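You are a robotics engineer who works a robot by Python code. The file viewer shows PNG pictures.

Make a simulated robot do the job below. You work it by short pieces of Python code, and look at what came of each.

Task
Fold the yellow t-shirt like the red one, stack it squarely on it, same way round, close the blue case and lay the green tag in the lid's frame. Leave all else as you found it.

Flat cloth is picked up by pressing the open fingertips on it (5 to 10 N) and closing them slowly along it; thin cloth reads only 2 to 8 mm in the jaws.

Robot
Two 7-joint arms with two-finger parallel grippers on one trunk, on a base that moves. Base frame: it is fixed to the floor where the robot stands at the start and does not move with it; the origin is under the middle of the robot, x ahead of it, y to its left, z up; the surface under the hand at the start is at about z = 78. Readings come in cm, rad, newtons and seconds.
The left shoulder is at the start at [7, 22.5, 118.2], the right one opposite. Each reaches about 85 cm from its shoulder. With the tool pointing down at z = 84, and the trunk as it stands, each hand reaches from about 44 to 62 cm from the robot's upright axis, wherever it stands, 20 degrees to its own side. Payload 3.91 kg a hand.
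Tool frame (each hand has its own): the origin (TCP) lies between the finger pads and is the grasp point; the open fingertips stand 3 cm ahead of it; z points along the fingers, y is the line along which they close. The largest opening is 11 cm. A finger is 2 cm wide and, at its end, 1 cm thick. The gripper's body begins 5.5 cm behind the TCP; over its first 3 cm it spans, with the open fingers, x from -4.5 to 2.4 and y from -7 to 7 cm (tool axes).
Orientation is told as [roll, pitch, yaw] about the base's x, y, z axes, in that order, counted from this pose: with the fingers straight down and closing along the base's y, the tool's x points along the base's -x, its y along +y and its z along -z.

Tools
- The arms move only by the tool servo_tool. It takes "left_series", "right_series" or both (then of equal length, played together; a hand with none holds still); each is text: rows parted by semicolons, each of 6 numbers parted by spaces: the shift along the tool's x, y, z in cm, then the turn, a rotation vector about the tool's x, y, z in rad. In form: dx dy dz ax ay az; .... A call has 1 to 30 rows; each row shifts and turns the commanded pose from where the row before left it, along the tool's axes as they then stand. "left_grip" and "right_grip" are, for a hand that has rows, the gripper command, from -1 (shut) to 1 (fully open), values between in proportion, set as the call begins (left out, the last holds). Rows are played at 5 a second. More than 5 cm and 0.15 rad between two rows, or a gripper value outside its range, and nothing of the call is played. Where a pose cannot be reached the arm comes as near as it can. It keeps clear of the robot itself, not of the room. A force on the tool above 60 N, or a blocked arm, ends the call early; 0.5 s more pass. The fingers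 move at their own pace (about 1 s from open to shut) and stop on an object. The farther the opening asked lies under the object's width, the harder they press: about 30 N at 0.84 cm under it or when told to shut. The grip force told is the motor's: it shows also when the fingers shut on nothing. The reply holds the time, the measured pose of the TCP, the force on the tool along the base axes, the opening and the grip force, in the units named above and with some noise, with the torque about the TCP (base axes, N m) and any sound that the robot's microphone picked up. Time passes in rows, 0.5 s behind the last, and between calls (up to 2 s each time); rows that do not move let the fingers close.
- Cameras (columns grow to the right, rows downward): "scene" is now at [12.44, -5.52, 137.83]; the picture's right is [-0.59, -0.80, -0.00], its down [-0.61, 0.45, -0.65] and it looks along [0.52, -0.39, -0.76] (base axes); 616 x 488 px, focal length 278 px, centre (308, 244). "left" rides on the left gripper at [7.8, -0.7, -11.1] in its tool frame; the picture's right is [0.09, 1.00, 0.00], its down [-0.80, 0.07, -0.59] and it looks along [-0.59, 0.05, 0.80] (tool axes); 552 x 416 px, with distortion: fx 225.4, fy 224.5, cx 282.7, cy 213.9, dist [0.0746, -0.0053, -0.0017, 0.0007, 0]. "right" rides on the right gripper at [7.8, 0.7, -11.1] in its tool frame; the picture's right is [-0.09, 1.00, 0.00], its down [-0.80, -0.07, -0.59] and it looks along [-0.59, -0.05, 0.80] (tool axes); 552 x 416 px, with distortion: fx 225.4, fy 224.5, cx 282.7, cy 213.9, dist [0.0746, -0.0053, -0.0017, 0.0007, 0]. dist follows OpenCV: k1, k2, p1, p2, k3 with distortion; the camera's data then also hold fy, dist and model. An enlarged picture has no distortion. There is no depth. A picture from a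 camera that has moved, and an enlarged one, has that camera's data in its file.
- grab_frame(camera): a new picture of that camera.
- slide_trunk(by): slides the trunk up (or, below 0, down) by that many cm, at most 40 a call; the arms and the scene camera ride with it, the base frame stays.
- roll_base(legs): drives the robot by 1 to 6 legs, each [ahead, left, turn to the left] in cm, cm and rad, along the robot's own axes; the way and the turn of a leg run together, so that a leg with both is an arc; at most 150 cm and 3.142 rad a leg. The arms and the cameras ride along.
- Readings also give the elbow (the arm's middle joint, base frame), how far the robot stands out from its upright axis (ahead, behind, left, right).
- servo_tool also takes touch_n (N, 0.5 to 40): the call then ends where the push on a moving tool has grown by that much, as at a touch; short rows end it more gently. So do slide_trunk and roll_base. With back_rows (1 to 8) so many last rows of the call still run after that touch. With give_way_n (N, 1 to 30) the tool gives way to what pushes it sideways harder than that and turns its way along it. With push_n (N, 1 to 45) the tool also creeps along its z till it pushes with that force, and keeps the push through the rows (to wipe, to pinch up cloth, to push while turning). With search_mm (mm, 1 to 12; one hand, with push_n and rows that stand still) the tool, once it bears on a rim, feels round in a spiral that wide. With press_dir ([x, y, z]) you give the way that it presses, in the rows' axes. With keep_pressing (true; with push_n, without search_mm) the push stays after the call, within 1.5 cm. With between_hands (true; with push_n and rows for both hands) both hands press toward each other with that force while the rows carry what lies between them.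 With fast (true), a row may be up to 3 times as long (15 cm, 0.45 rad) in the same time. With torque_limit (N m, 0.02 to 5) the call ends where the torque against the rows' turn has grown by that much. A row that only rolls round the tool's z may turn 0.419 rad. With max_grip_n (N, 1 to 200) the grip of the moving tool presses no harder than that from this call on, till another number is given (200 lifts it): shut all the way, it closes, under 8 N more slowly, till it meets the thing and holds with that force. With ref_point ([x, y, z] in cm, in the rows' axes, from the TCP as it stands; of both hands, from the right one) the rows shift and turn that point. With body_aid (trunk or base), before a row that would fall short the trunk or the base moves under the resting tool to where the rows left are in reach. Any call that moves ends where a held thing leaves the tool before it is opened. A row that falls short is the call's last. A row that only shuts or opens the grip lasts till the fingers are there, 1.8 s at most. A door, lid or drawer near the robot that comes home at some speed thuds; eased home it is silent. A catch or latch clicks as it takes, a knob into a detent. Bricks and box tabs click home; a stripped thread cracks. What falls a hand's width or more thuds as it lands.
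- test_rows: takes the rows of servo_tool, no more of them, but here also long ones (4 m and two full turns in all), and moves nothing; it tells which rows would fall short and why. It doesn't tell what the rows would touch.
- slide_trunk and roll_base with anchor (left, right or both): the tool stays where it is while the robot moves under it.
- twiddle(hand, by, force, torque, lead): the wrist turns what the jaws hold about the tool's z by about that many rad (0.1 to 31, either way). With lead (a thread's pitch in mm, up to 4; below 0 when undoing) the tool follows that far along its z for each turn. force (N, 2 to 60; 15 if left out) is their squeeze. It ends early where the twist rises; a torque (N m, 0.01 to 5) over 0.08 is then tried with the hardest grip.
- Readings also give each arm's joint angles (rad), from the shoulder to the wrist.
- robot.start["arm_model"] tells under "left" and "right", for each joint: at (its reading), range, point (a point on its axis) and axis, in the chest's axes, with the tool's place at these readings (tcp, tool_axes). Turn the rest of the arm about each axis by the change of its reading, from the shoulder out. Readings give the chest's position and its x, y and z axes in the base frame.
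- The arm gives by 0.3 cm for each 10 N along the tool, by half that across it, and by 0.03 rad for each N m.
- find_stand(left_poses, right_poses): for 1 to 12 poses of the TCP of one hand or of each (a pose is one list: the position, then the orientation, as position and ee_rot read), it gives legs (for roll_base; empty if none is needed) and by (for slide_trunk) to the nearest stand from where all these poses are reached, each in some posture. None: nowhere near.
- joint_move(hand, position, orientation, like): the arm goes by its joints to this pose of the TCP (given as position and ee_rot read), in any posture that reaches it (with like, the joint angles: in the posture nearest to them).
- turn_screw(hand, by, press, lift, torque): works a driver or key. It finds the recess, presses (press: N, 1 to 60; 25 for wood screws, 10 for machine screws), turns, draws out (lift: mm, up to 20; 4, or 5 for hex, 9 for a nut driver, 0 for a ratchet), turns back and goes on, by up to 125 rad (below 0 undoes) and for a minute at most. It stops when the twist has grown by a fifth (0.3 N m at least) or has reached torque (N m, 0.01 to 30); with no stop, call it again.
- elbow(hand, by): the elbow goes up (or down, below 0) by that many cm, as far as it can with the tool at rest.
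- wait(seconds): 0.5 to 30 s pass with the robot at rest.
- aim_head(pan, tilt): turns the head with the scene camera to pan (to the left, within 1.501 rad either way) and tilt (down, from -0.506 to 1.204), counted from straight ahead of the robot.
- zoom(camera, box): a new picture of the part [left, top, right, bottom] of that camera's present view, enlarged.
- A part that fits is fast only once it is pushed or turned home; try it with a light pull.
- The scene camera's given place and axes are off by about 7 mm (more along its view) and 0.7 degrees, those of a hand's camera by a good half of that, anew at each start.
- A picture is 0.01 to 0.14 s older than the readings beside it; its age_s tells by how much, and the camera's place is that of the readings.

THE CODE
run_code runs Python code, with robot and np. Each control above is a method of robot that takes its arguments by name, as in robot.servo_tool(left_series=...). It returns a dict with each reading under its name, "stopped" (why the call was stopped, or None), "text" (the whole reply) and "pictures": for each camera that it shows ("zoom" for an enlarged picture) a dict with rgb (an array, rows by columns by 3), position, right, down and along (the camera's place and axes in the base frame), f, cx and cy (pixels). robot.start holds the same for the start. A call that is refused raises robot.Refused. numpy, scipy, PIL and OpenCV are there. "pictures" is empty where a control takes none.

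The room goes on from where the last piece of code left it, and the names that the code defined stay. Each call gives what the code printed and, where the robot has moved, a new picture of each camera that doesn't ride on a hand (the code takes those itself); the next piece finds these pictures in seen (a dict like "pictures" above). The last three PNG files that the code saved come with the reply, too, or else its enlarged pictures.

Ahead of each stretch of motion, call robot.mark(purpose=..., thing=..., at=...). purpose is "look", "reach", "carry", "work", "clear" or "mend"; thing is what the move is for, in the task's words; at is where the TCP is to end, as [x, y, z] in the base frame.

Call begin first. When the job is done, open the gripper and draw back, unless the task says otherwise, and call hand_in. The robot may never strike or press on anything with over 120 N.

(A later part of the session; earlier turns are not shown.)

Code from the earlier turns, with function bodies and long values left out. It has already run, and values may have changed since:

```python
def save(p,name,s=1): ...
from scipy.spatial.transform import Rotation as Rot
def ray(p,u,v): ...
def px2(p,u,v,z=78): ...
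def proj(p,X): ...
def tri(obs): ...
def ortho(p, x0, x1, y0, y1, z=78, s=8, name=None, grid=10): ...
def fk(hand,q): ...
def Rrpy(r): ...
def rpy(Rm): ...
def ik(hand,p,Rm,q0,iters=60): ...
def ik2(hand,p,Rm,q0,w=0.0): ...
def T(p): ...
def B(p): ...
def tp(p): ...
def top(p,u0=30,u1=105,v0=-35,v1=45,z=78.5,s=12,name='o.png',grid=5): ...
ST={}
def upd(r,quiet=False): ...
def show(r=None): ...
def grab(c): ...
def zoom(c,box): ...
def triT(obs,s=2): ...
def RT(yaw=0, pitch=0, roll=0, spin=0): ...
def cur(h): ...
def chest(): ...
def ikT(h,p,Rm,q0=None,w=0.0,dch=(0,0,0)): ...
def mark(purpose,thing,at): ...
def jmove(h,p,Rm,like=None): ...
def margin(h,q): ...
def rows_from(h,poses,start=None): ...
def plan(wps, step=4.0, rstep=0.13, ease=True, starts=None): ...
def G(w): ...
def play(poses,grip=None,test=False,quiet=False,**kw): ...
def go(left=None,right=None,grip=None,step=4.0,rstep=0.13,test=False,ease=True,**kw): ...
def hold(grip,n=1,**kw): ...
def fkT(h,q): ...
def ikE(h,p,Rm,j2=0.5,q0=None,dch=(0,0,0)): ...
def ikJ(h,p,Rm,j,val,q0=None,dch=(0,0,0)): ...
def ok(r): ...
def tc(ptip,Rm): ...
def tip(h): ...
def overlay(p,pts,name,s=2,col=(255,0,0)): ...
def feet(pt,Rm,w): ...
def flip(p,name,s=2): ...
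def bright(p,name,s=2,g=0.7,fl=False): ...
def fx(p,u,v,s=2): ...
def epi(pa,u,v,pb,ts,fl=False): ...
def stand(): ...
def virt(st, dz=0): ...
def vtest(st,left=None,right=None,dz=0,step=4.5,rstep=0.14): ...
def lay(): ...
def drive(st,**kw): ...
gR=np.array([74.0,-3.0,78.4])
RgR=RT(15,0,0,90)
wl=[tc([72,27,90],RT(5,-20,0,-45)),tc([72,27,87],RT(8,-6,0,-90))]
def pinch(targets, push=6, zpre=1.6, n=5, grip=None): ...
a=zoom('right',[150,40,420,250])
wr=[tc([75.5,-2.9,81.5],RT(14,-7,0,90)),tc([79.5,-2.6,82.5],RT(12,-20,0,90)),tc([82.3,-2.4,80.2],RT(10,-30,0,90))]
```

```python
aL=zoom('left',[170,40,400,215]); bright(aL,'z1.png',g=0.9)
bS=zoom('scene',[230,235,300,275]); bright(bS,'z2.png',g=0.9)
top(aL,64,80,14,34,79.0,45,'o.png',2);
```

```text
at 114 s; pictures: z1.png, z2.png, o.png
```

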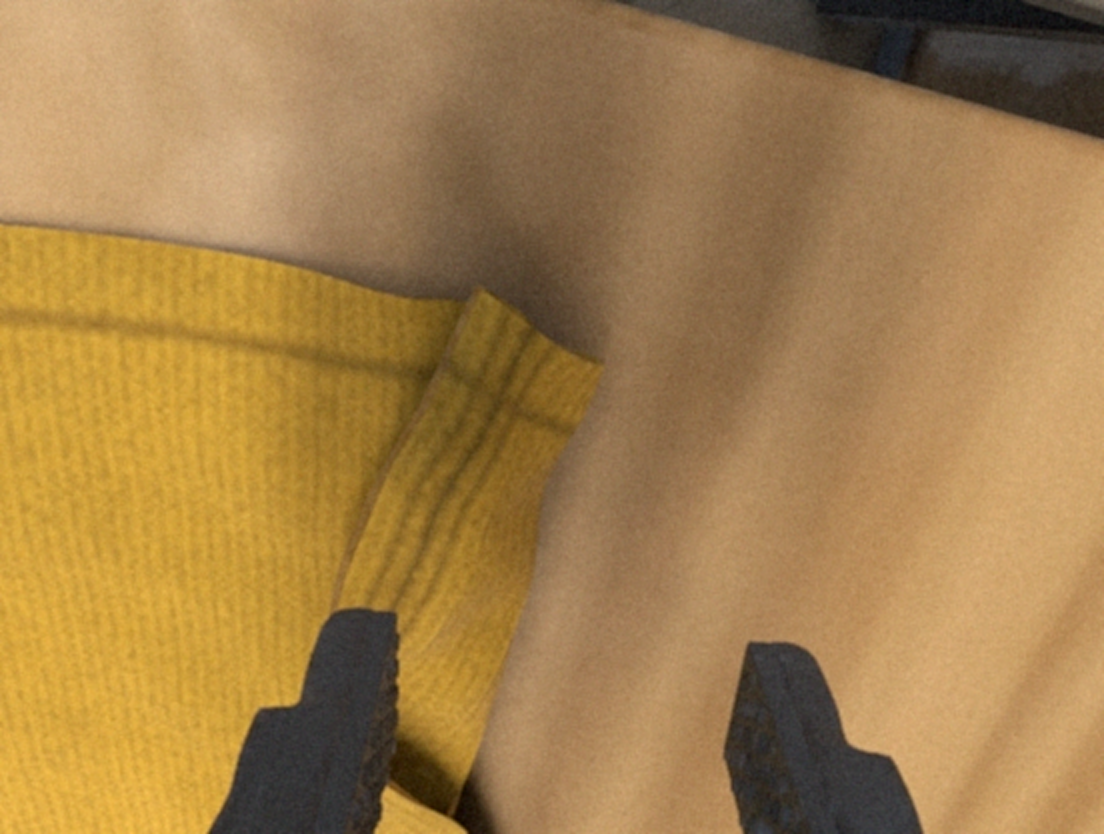

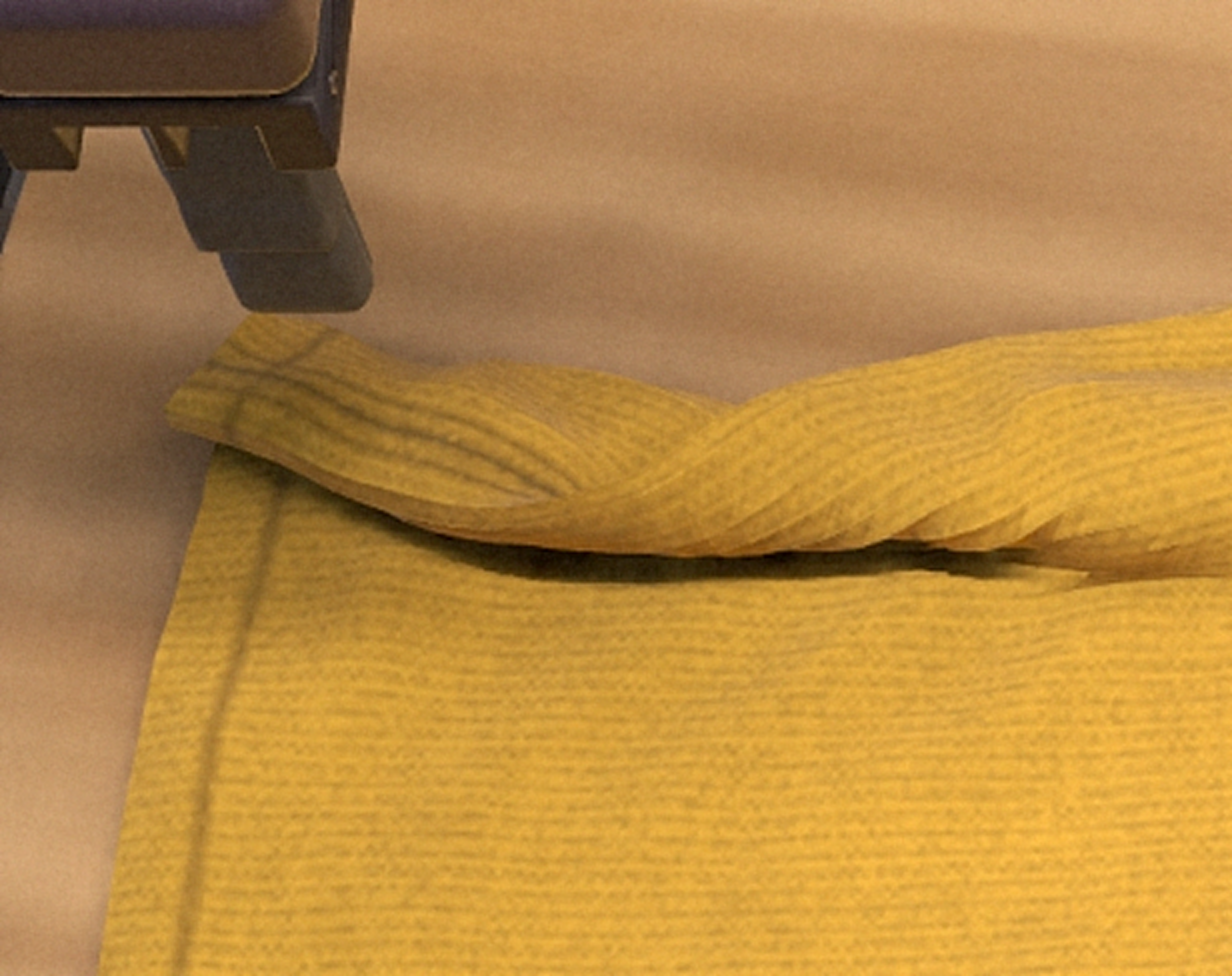

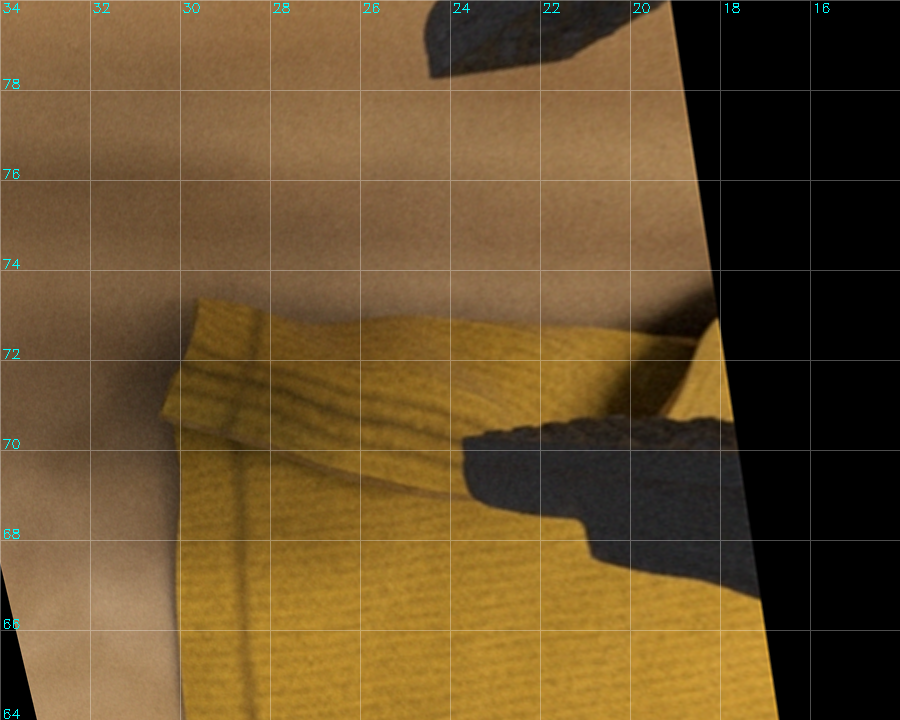

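```python
print(triT([(aL,481,289),(bS,166,412)]),triT([(aL,604,365),(bS,252,315)]), T(px2(bS,240/2,560/2,78.7)))
gL=np.array([71.9,28.2,79.0]); RgL=RT(5,0,0,-90)
overlay(aL,feet(gL,RgL,5.6),'z1.png')
wl=[tc(gL+[0,0,2.5],RgL),tc(gL,RgL)]
go(left=wl,step=2,test=True);
```

```text
(array([71.08, 30.17, 79.02]), [0.36, 0.36]) (array([73.72, 29.32, 78.31]), [0.2, 0.2]) [68.89 28.1  78.7 ]
6 rows: every row is in reach
at 114 s; pictures: scene, z1.png
```

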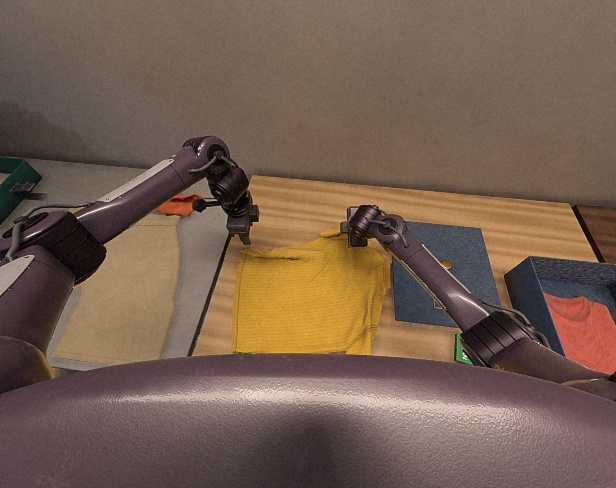

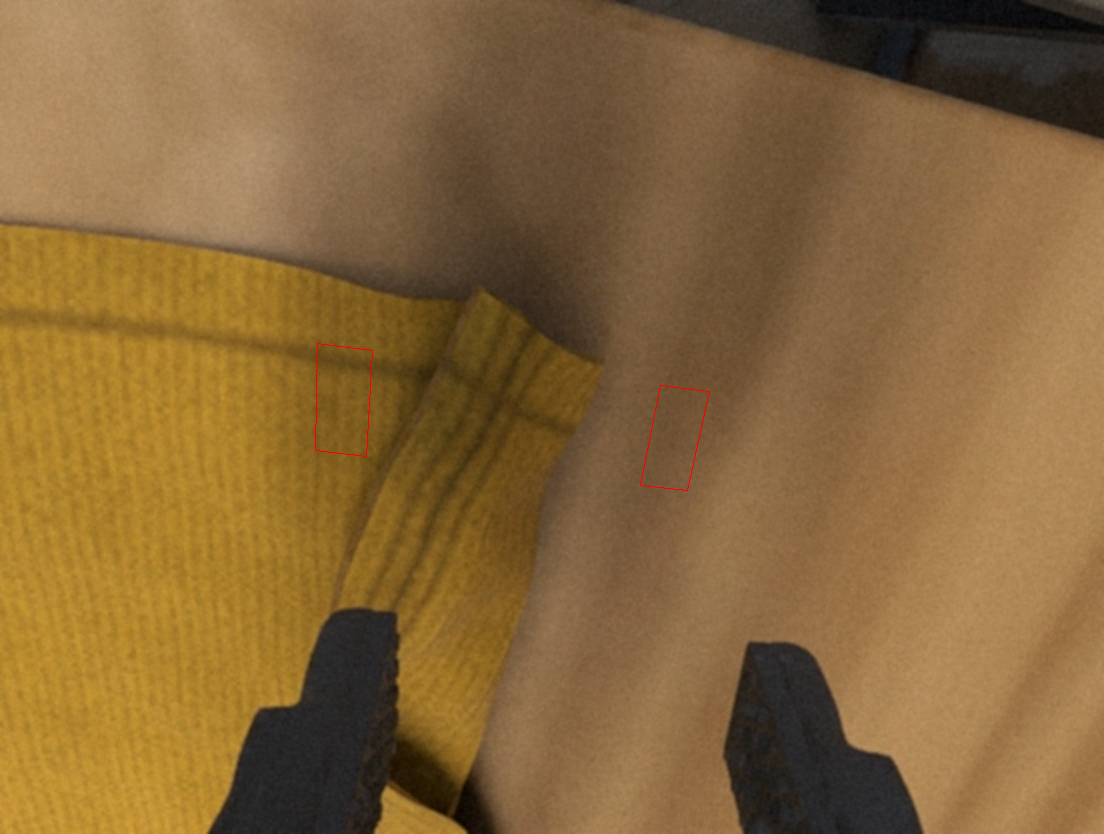

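```python
gL=np.array([72.3,28.3,78.8])
mark('reach','yellow t-shirt',gL+[0,0,3])
go(left=[tc(gL+[0,0,2.5],RgL),tc(gL,RgL)],grip={'left':6.0},step=2,quiet=True)
mark('work','yellow t-shirt',gL+[0,0,3])
hold({'left':0},1,max_grip_n=30)
aL=zoom('left',[170,90,400,255]); bright(aL,'z1.png',g=0.9)
```

```text
l T [72.4  28.35 81.72] rpyT [ -0.3   0.1 -85.1] F [-0.2, -1.3, 2.2] w 0.31 gf 30.0 q [ 1.03  0.31 -1.29  0.69 -1.22 -0.39  0.2 ]
r T [80.81 -2.71 82.57] rpyT [-29.8   0.2 100.3] F [-1.9, 1.5, 0.4] w 0.44 gf 9.7 q [ 0.47  0.3  -0.66  1.2  -0.36 -0.92 -0.63]
clock: 117.2 | left joints allow a turn about the tool's z of: [4.014, -5.411] | robot x, y, heading: [17.23, -4.24, -0.243] | chest position: [17.95, -4.18, 132.17] | stopped: None
at 117 s; pictures: scene, z1.png
```

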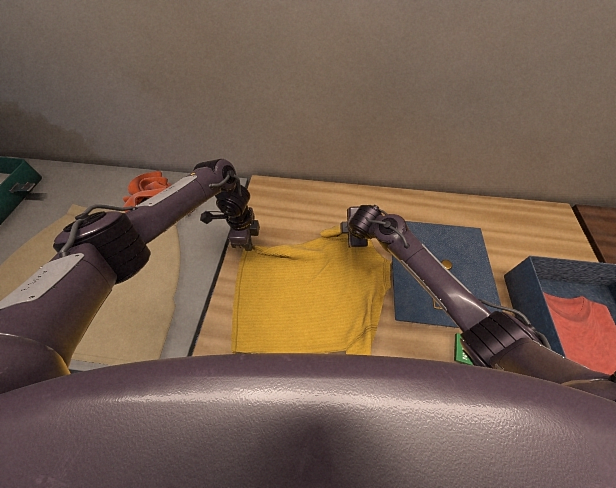

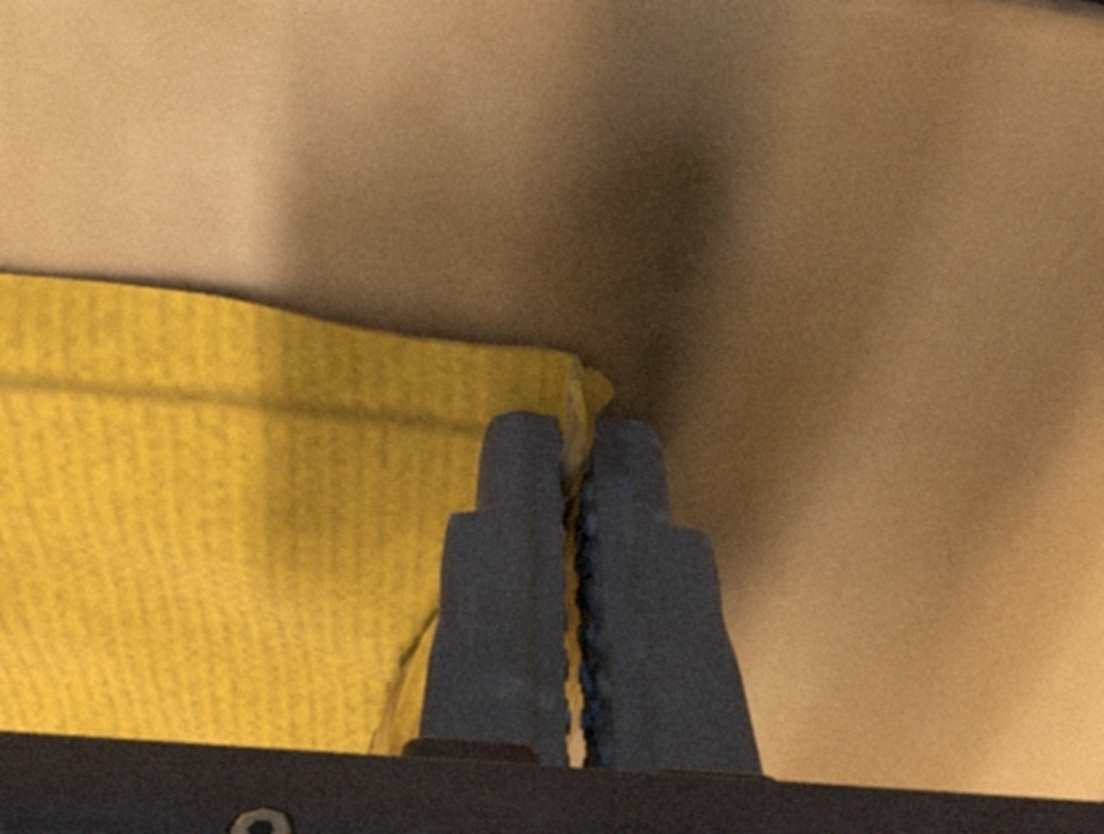

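```python
ANG=11.5
def NA(n,a,z):
    c,s=np.cos(np.radians(ANG)),np.sin(np.radians(ANG)); return np.array([n*c+a*s,n*s-a*c,z])
def toNA(p):
    c,s=np.cos(np.radians(ANG)),np.sin(np.radians(ANG)); return np.array([p[0]*c+p[1]*s,p[0]*s-p[1]*c,p[2]])
def topNA(p,n0=38,n1=90,a0=-21,a1=33,z=78.9,s=18,name='o.png',grid=5):
    q=tp(p); Rz=Rot.from_euler('z',np.radians(-ANG)).as_matrix()
    for k in ('position','right','down','along'): q[k]=Rz@q[k]
    return ortho(q,n0,n1,-a1,-a0,z,s,name,grid)   # columns labelled -a
print(toNA(tip('left')),toNA(tip('right')))
wl=[tc(NA(76.2,-13.6,81.0),RT(8,-15,0,-90)),tc(NA(74.0,-13.8,82.4),RT(11,-30,0,-90))]
wr=[tc(NA(78.6,19.6,83.6),RT(11,-30,0,90)),tc(NA(74.6,20.2,85.6),RT(11,-35,0,90))]
if ok(go(left=wl,right=wr,step=1.6,rstep=0.1,test=True)):
    mark('work','yellow t-shirt',wr[-1][0])
    go(left=wl,right=wr,step=1.6,rstep=0.1,grip={'right':0},max_grip_n=200)
    zB=zoom('scene',[200,200,420,370]); bright(zB,'z1.png',g=0.9)
    topNA(zB)
```

```text
[ 76.58 -13.36  78.72] [80.14 18.81 79.97]
7 rows: every row is in reach
l T [68.14 27.97 85.08] rpyT [ 30.3   0.1 -79.2] F [-2.1, -2.5, -0.5] w 0.31 gf 29.4 q [ 0.81  0.8  -1.37  1.62 -0.62 -0.81  0.37]
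r T [75.36 -5.21 88.06] rpyT [-35.2  -0.3 100.8] F [-1.0, 3.3, -1.5] w 0.44 gf 9.5 q [ 0.27  0.49 -0.61  1.64 -0.37 -1.   -0.55]
clock: 119.4 | left joints allow a turn about the tool's z of: [4.189, -4.887] | right joints allow a turn about the tool's z of: [2.094, -4.014] | robot x, y, heading: [17.23, -4.24, -0.243] | chest position: [17.83, -4.13, 132.17] | stopped: None
at 120 s; pictures: scene, z1.png, o.png
```

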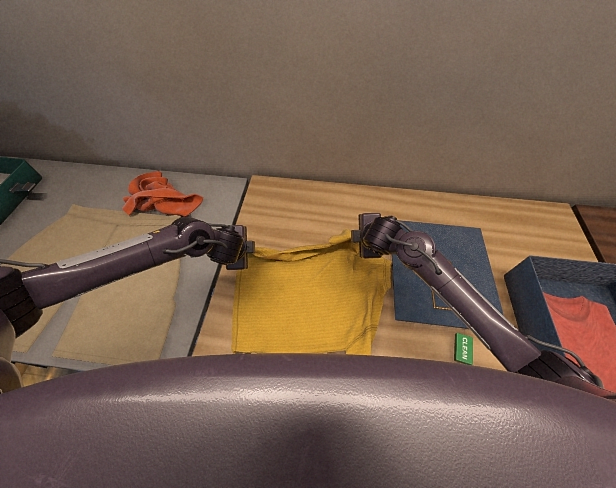

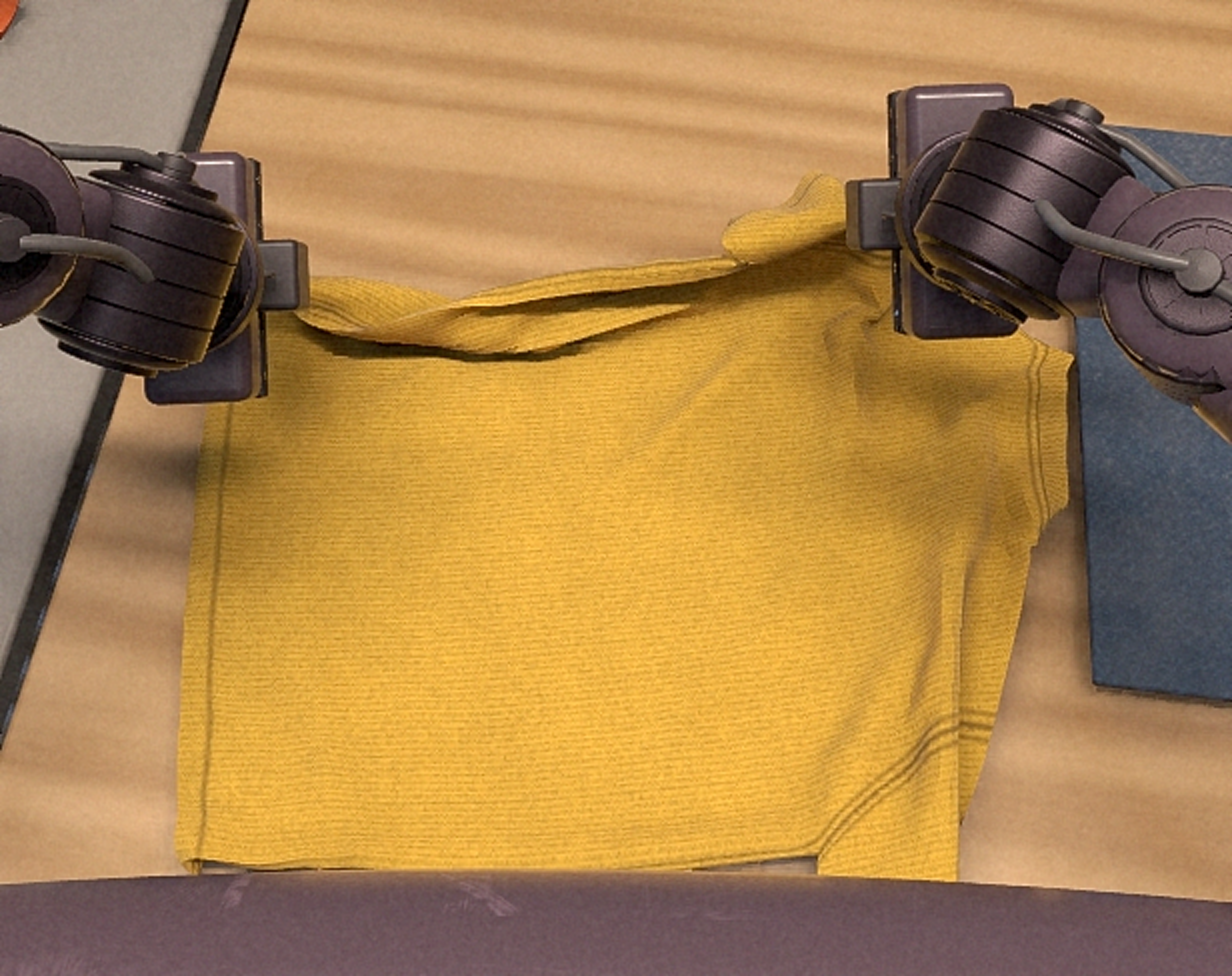

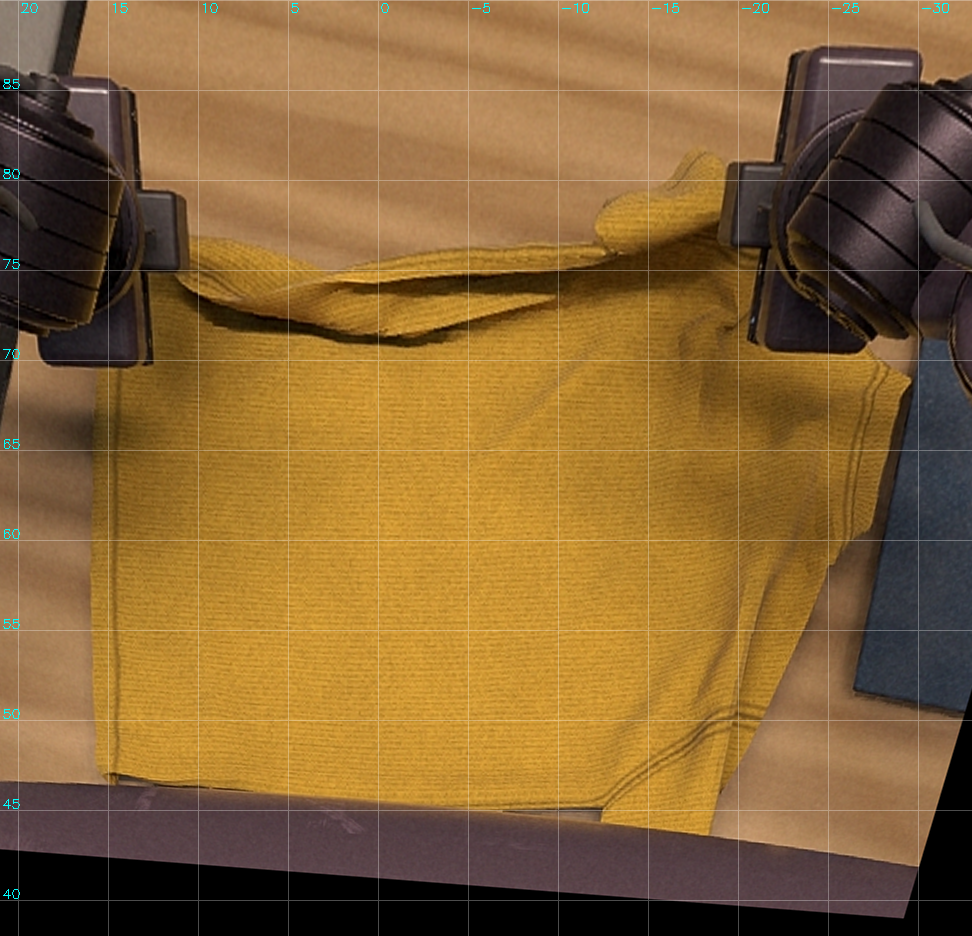

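```python
wl=[tc(NA(71.6,-13.9,81.8),RT(11,-38,0,-90)),tc(NA(69.6,-13.9,79.9),RT(11,-43,0,-90))]
wr=[tc(NA(69.6,20.6,84.2),RT(11,-40,0,90)),tc(NA(66.0,20.6,80.4),RT(11,-43,0,90))]
if ok(go(left=wl,right=wr,step=1.6,rstep=0.1,test=True)):
    mark('work','yellow t-shirt',wr[-1][0])
    go(left=wl,right=wr,step=1.6,rstep=0.1)
    zB=zoom('scene',[200,200,420,370]); bright(zB,'z1.png',g=0.9)
    topNA(zB)
    aR=grab('right'); bright(aR,'r.png',g=0.9,fl=True)
```

```text
8 rows: every row is in reach
l T [63.55 27.12 82.18] rpyT [ 42.8   0.2 -78.8] F [-1.9, -2.6, -0.3] w 0.31 gf 29.4 q [ 0.78  0.85 -1.73  1.73  0.14 -0.92  0.04]
r T [66.79 -7.5  82.54] rpyT [-43.2   0.2 101. ] F [-1.4, 1.6, -1.2] w 0.44 gf 9.6 q [ 0.11  0.72 -0.96  1.76  0.24 -0.79 -0.69]
clock: 121.7 | left joints allow a turn about the tool's z of: [4.014, -4.712] | right joints allow a turn about the tool's z of: [2.618, -3.665] | robot x, y, heading: [17.23, -4.24, -0.243] | chest position: [17.75, -4.14, 132.17] | stopped: None
at 122 s; pictures: scene, z1.png, o.png, r.png
```

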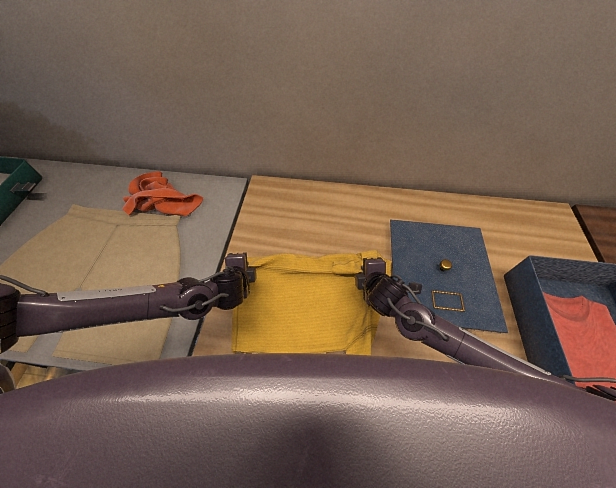

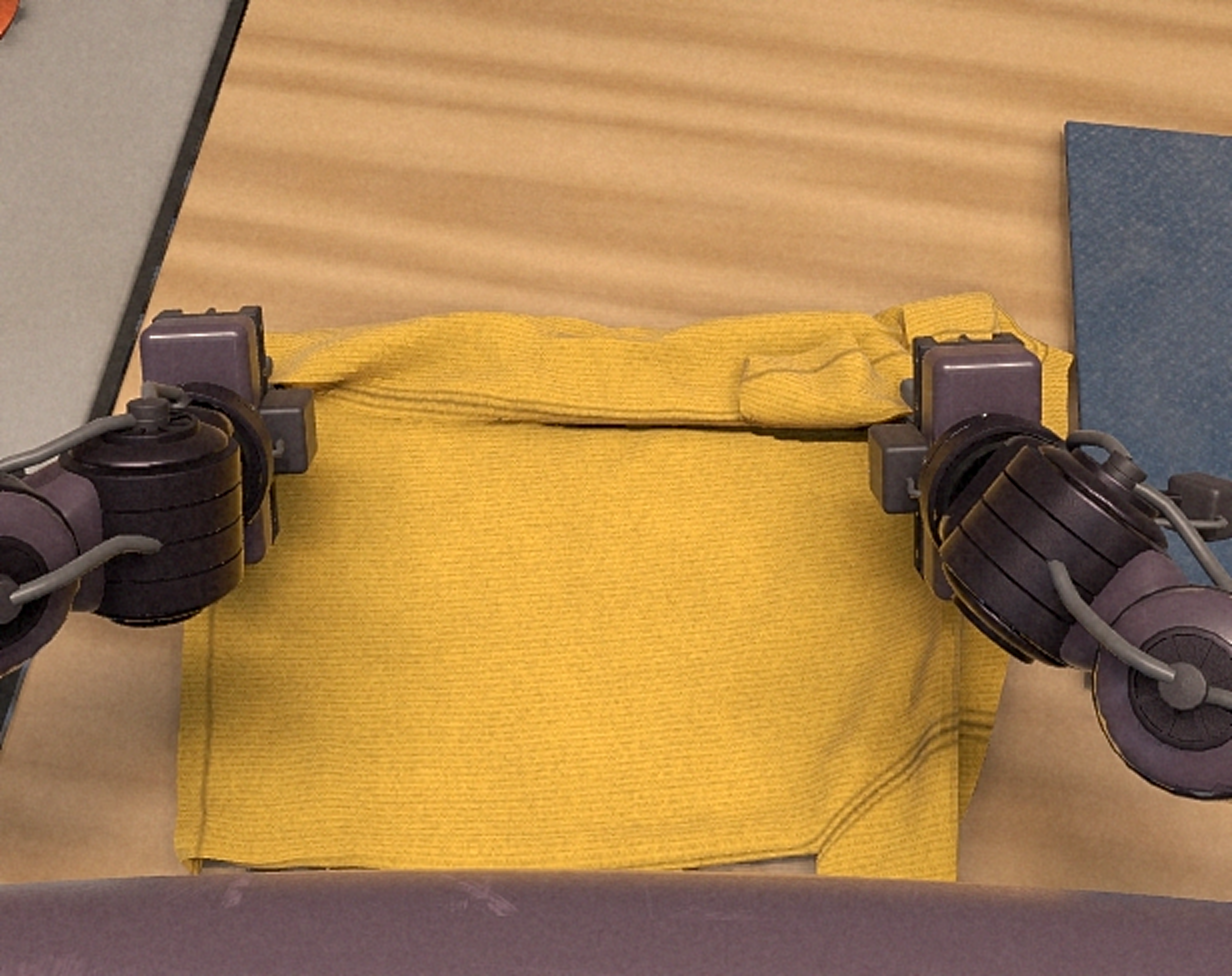

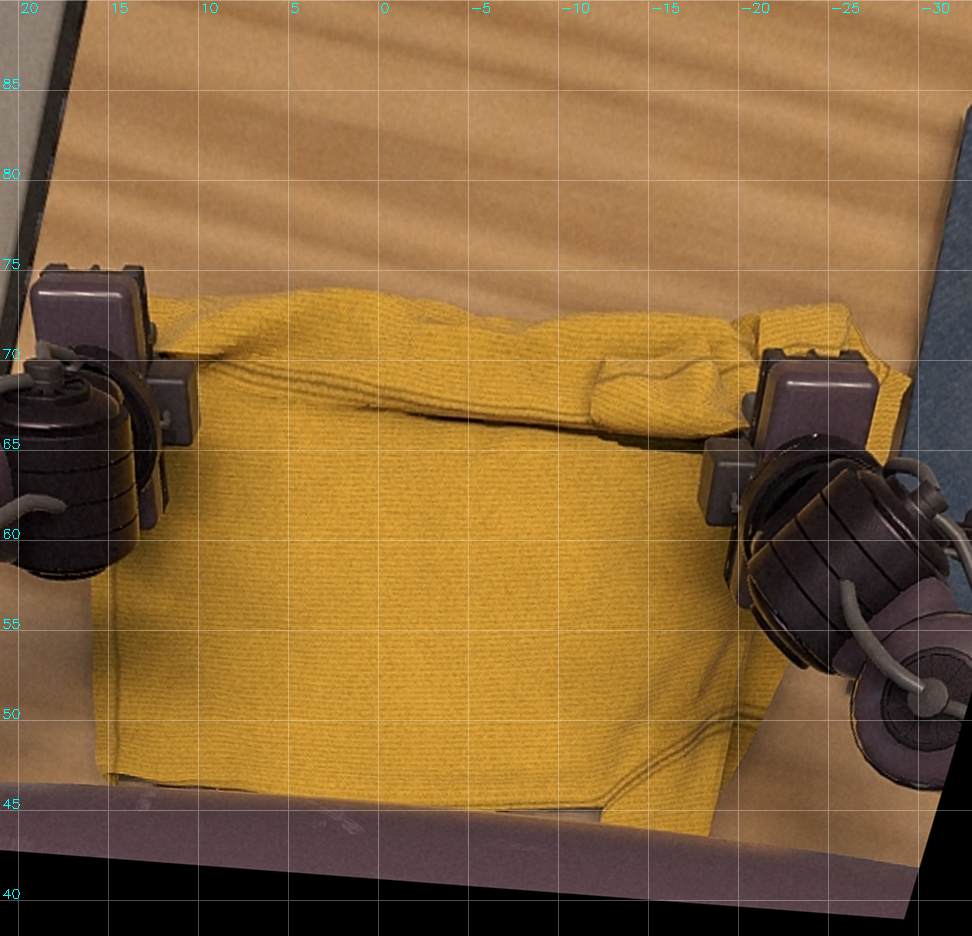

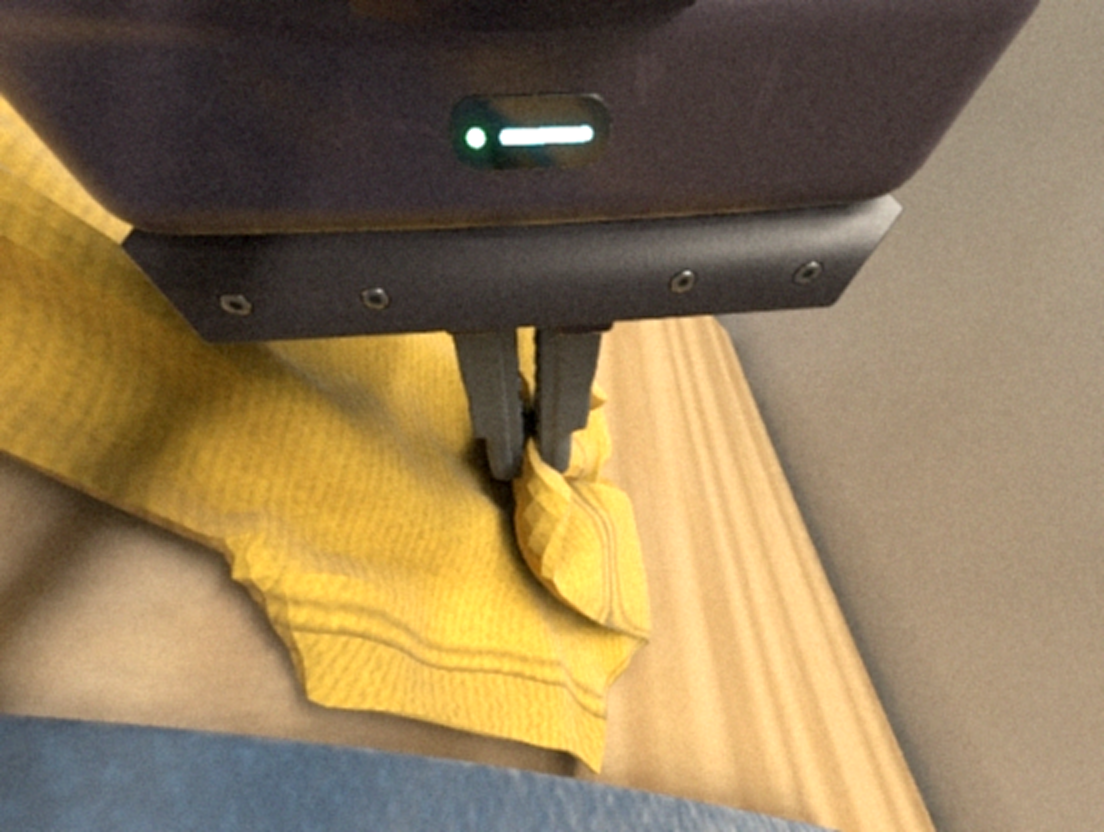

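```python
wl=[tc(NA(67.0,-13.9,80.6),RT(11,-43,0,-90)),tc(NA(63.5,-14.5,84),RT(11,-35,0,-90)),tc(NA(60,-15,88),RT(11,-15,0,-90))]
wr=[tc(NA(63.0,20.6,81.2),RT(11,-43,0,90)),tc(NA(59.5,21,84.5),RT(11,-35,0,90)),tc(NA(57,23,88),RT(11,-15,0,90))]
if ok(go(left=wl,right=wr,step=2.5,test=True)):
    mark('clear','yellow t-shirt',wr[-1][0])
    hold({'left':2.2,'right':2.6},1)
    go(left=wl,right=wr,step=2.5)
    zB=zoom('scene',[200,200,420,370]); bright(zB,'z1.png',g=0.9)
    topNA(zB)
```

```text
7 rows: every row is in reach
l T [63.51 27.12 82.14] rpyT [ 42.7   0.1 -78.8] F [-1.8, -2.5, -0.2] w 2.21 gf 0.1 q [ 0.78  0.85 -1.73  1.73  0.14 -0.92  0.05]
r T [66.78 -7.5  82.58] rpyT [-43.2   0.2 101. ] F [-1.8, 1.0, -1.4] w 2.55 gf 0.0 q [ 0.11  0.72 -0.95  1.76  0.24 -0.8  -0.69]
clock: 122.7 | left joints allow a turn about the tool's z of: [4.014, -4.712] | right joints allow a turn about the tool's z of: [2.618, -3.665] | robot x, y, heading: [17.23, -4.24, -0.243] | chest position: [17.74, -4.13, 132.17] | stopped: None
l T [54.99 26.59 90.88] rpyT [ 15.2  -0.4 -79.2] F [-0.8, -1.7, -0.4] w 2.21 gf 0.0 q [ 0.75  0.93 -1.18  2.03 -1.3  -0.76  0.92]
r T [ 59.71 -11.19  90.93] rpyT [-14.9   0.1 101. ] F [-0.6, 1.3, -0.5] w 2.55 gf 0.1 q [-0.28 -0.04  0.06  2.1  -0.66 -1.56 -1.04]
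clock: 125.4 | left joints allow a turn about the tool's z of: [4.014, -2.094] | right joints allow a turn about the tool's z of: [5.411, -1.571] | robot x, y, heading: [17.23, -4.24, -0.243] | chest position: [17.77, -4.05, 132.12] | stopped: None
at 125 s; pictures: scene, z1.png, o.png
```

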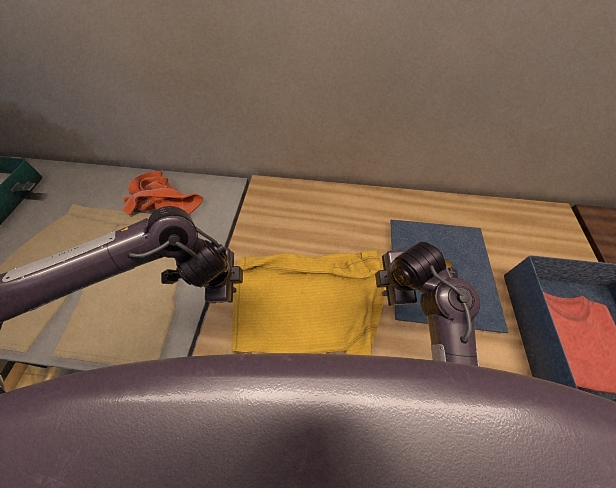

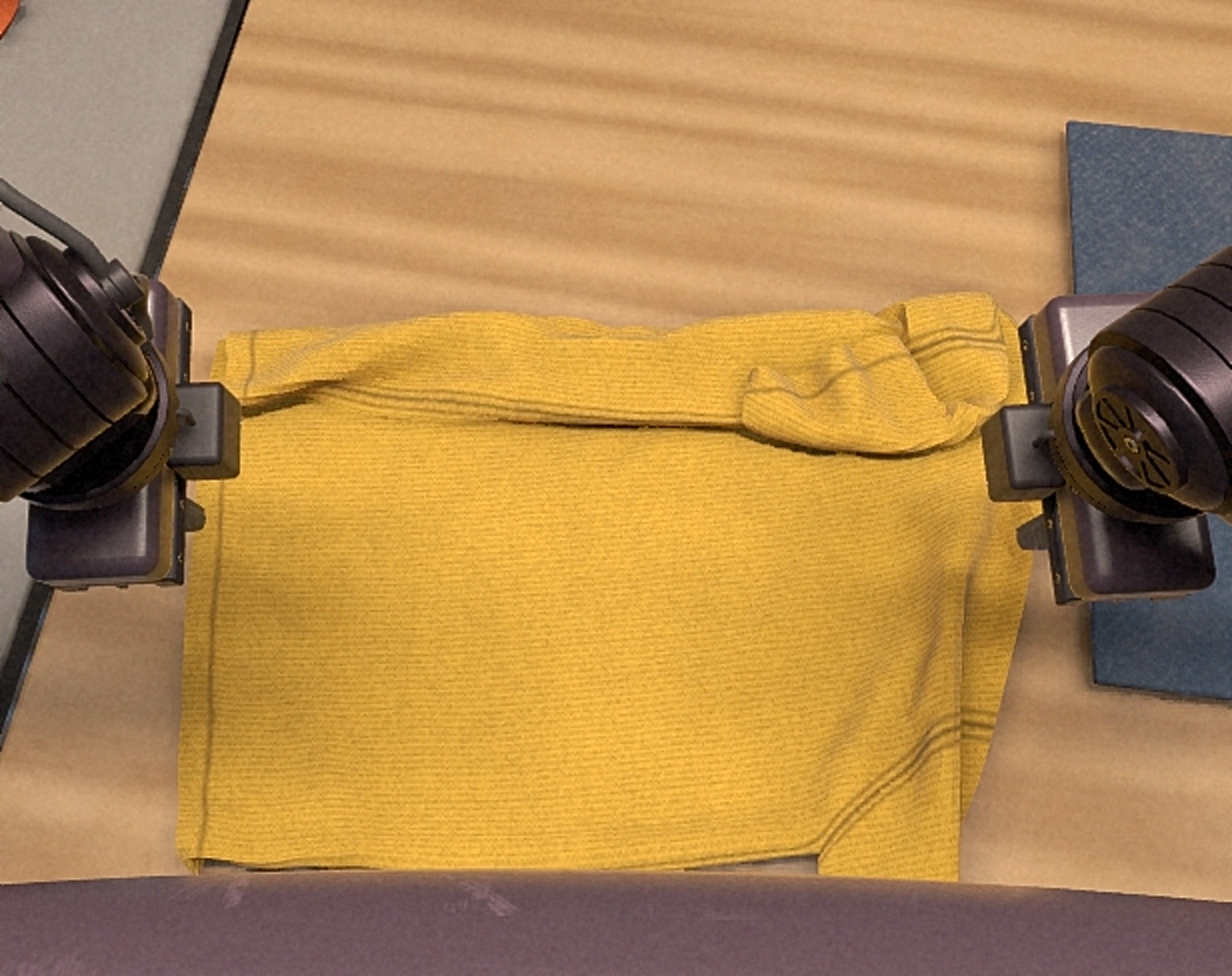

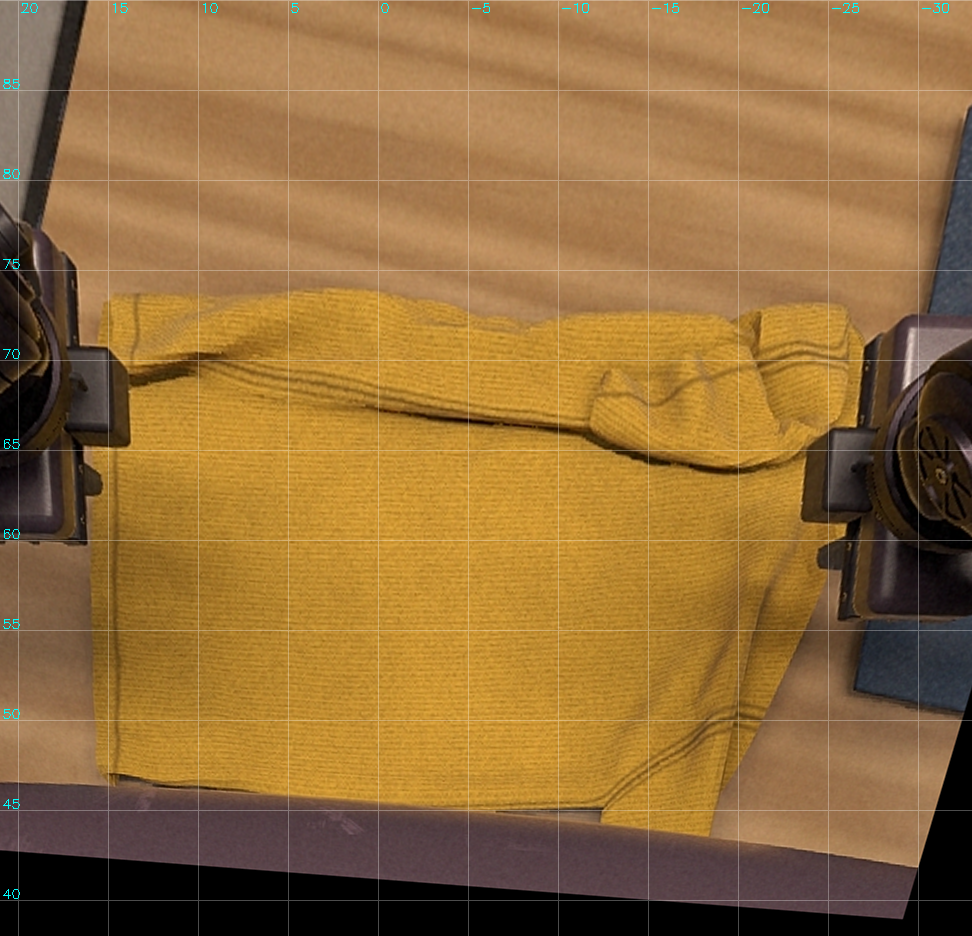

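```python
aR=zoom('right',[330,90,552,290]); bright(aR,'r.png',g=0.9,fl=True)
bS=zoom('scene',[322,240,392,296]); bright(bS,'z2.png',g=0.9)
```

```text
at 125 s; pictures: r.png, z2.png
```

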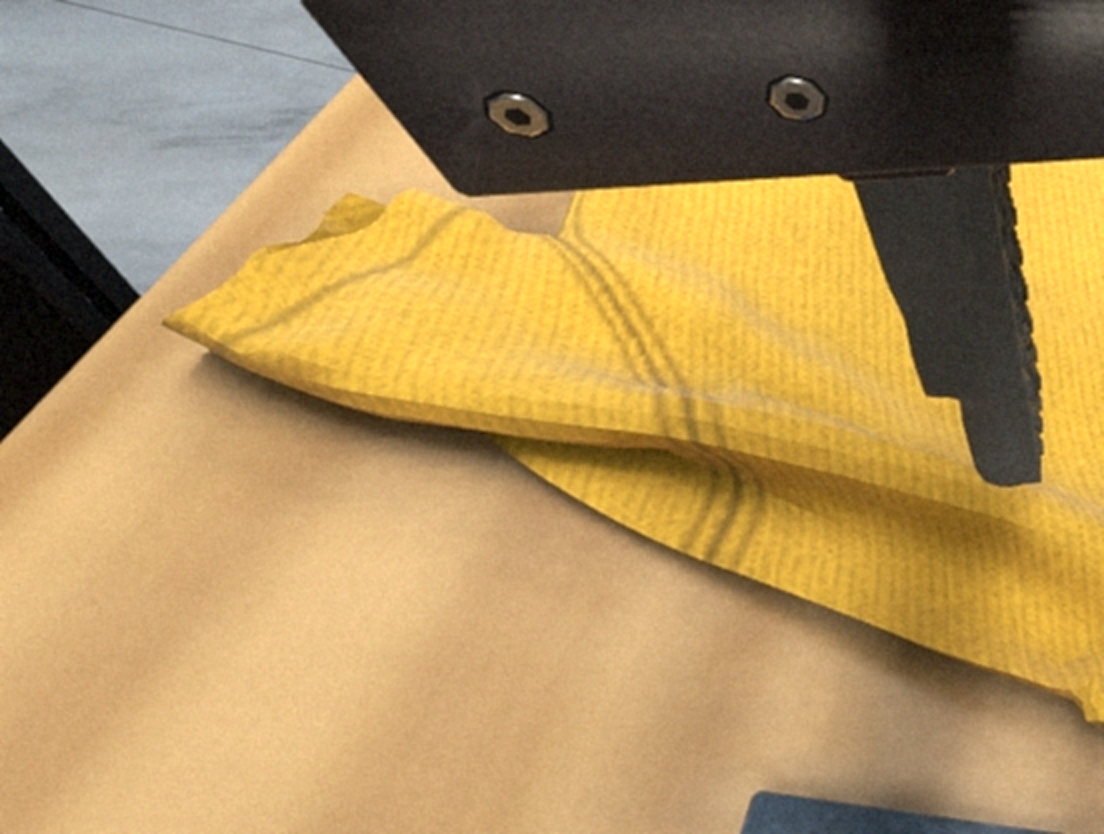

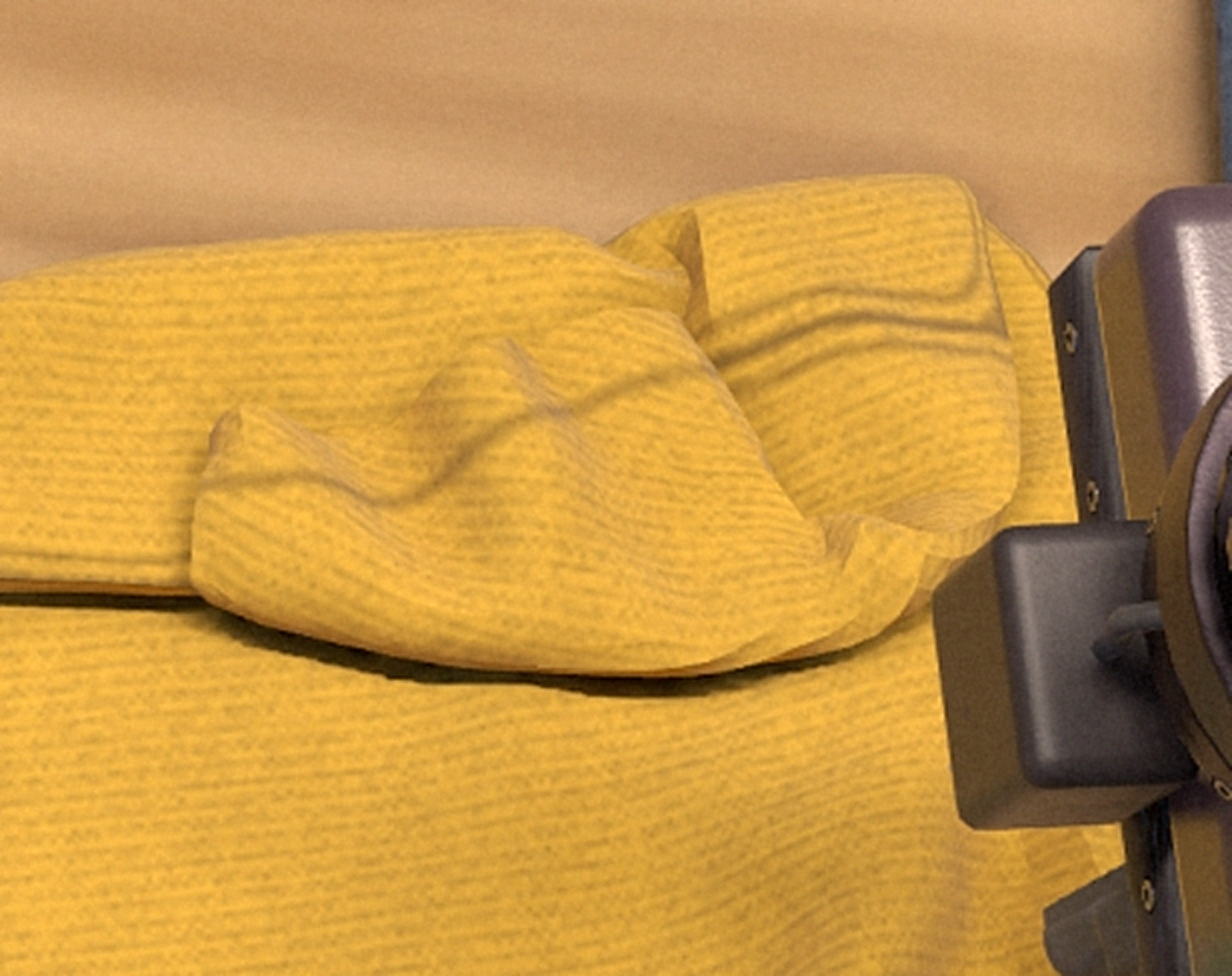

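```python
Rc=RT(11,-12,0,0)
wr=[tc(NA(62,21,87),RT(11,-15,0,45)),tc(NA(67.8,17.3,84),Rc)]
if ok(go(right=wr,test=True)):
    mark('reach','yellow t-shirt',wr[-1][0])
    go(right=wr,grip={'right':3.6})
    aR2=zoom('right',[170,60,400,240]); bright(aR2,'r.png',g=0.9,fl=True)
```

```text
14 rows: every row is in reach
l T [54.94 26.6  90.89] rpyT [ 15.2  -0.3 -79.1] F [-0.4, -2.2, -1.3] w 2.21 gf 0.0 q [ 0.75  0.93 -1.18  2.03 -1.31 -0.76  0.93]
r T [69.19 -3.51 86.91] rpyT [  0.  -12.   10.9] F [-1.0, 0.7, 0.0] w 3.56 gf 0.0 q [ 0.09  0.02 -0.3   1.63  0.13 -1.51  0.1 ]
clock: 128.8 | right joints allow a turn about the tool's z of: [1.92, -5.76] | robot x, y, heading: [17.23, -4.24, -0.243] | chest position: [17.77, -4.05, 132.12] | stopped: None
at 129 s; pictures: scene, r.png
```

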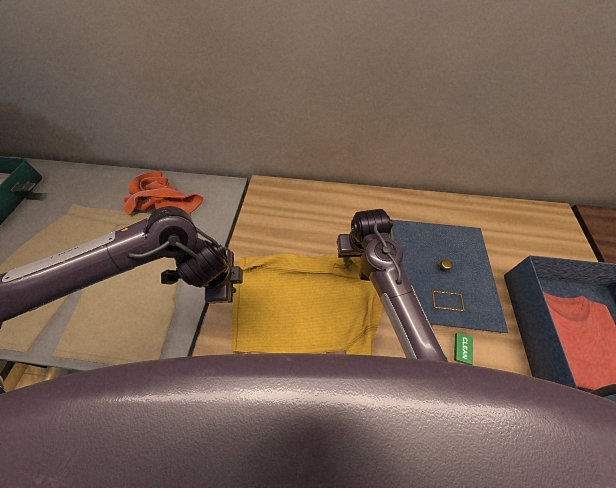

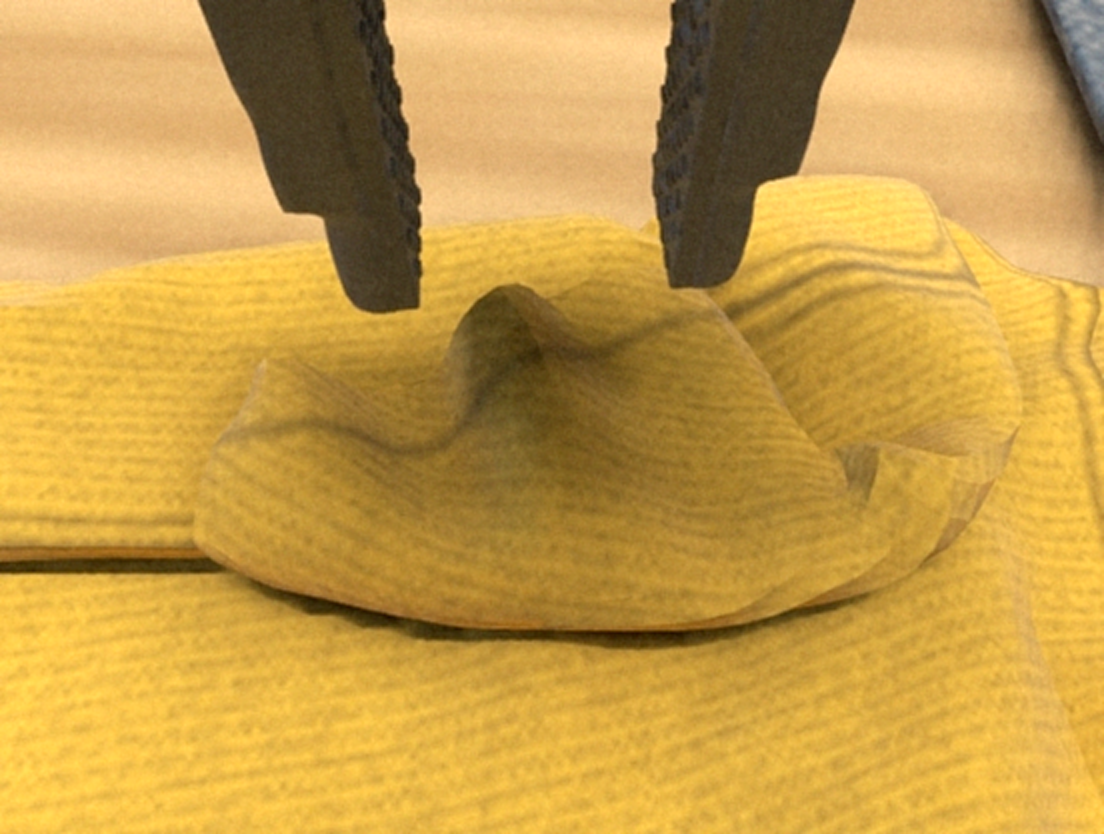

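```python
for nm,a_,b_ in (('top',(512,284),(503,337)),('left tip',(266,359),(238,405)),('valley',(410,452),(385,502)),('seamR',(690,312),(690,365)),('corner',(195,540),(192,582))):
    X,e=triT([(aR2,*fx(aR2,*a_)),(bS,*b_)]); uv=fx(aR2,*a_)
    print(nm,toNA(X),e,[toNA(T(px2(aR2,uv[0]/2,uv[1]/2,zz))) for zz in (79.5,80.5,81.5)])
```

```text
top [67.62 16.51 83.89] [0.07, 0.07] [array([71.26, 16.48, 79.5 ]), array([70.42, 16.47, 80.5 ]), array([69.57, 16.47, 81.5 ])]
left tip [67.66 12.51 82.37] [0.07, 0.07] [array([69.94, 11.72, 79.5 ]), array([69.18, 12.  , 80.5 ]), array([68.41, 12.29, 81.5 ])]
valley [66.07 14.71 81.85] [0.11, 0.11] [array([67.66, 14.46, 79.5 ]), array([67.03, 14.58, 80.5 ]), array([66.4, 14.7, 81.5])]
seamR [66.9  19.21 83.83] [0.22, 0.22] [array([70.17, 19.9 , 79.5 ]), array([69.39, 19.69, 80.5 ]), array([68.61, 19.48, 81.5 ])]
corner [65.25 11.54 81.26] [0.16, 0.16] [array([66.41, 10.95, 79.5 ]), array([65.85, 11.28, 80.5 ]), array([65.3 , 11.61, 81.5 ])]
at 129 s; pictures: none, as the robot has not moved
```

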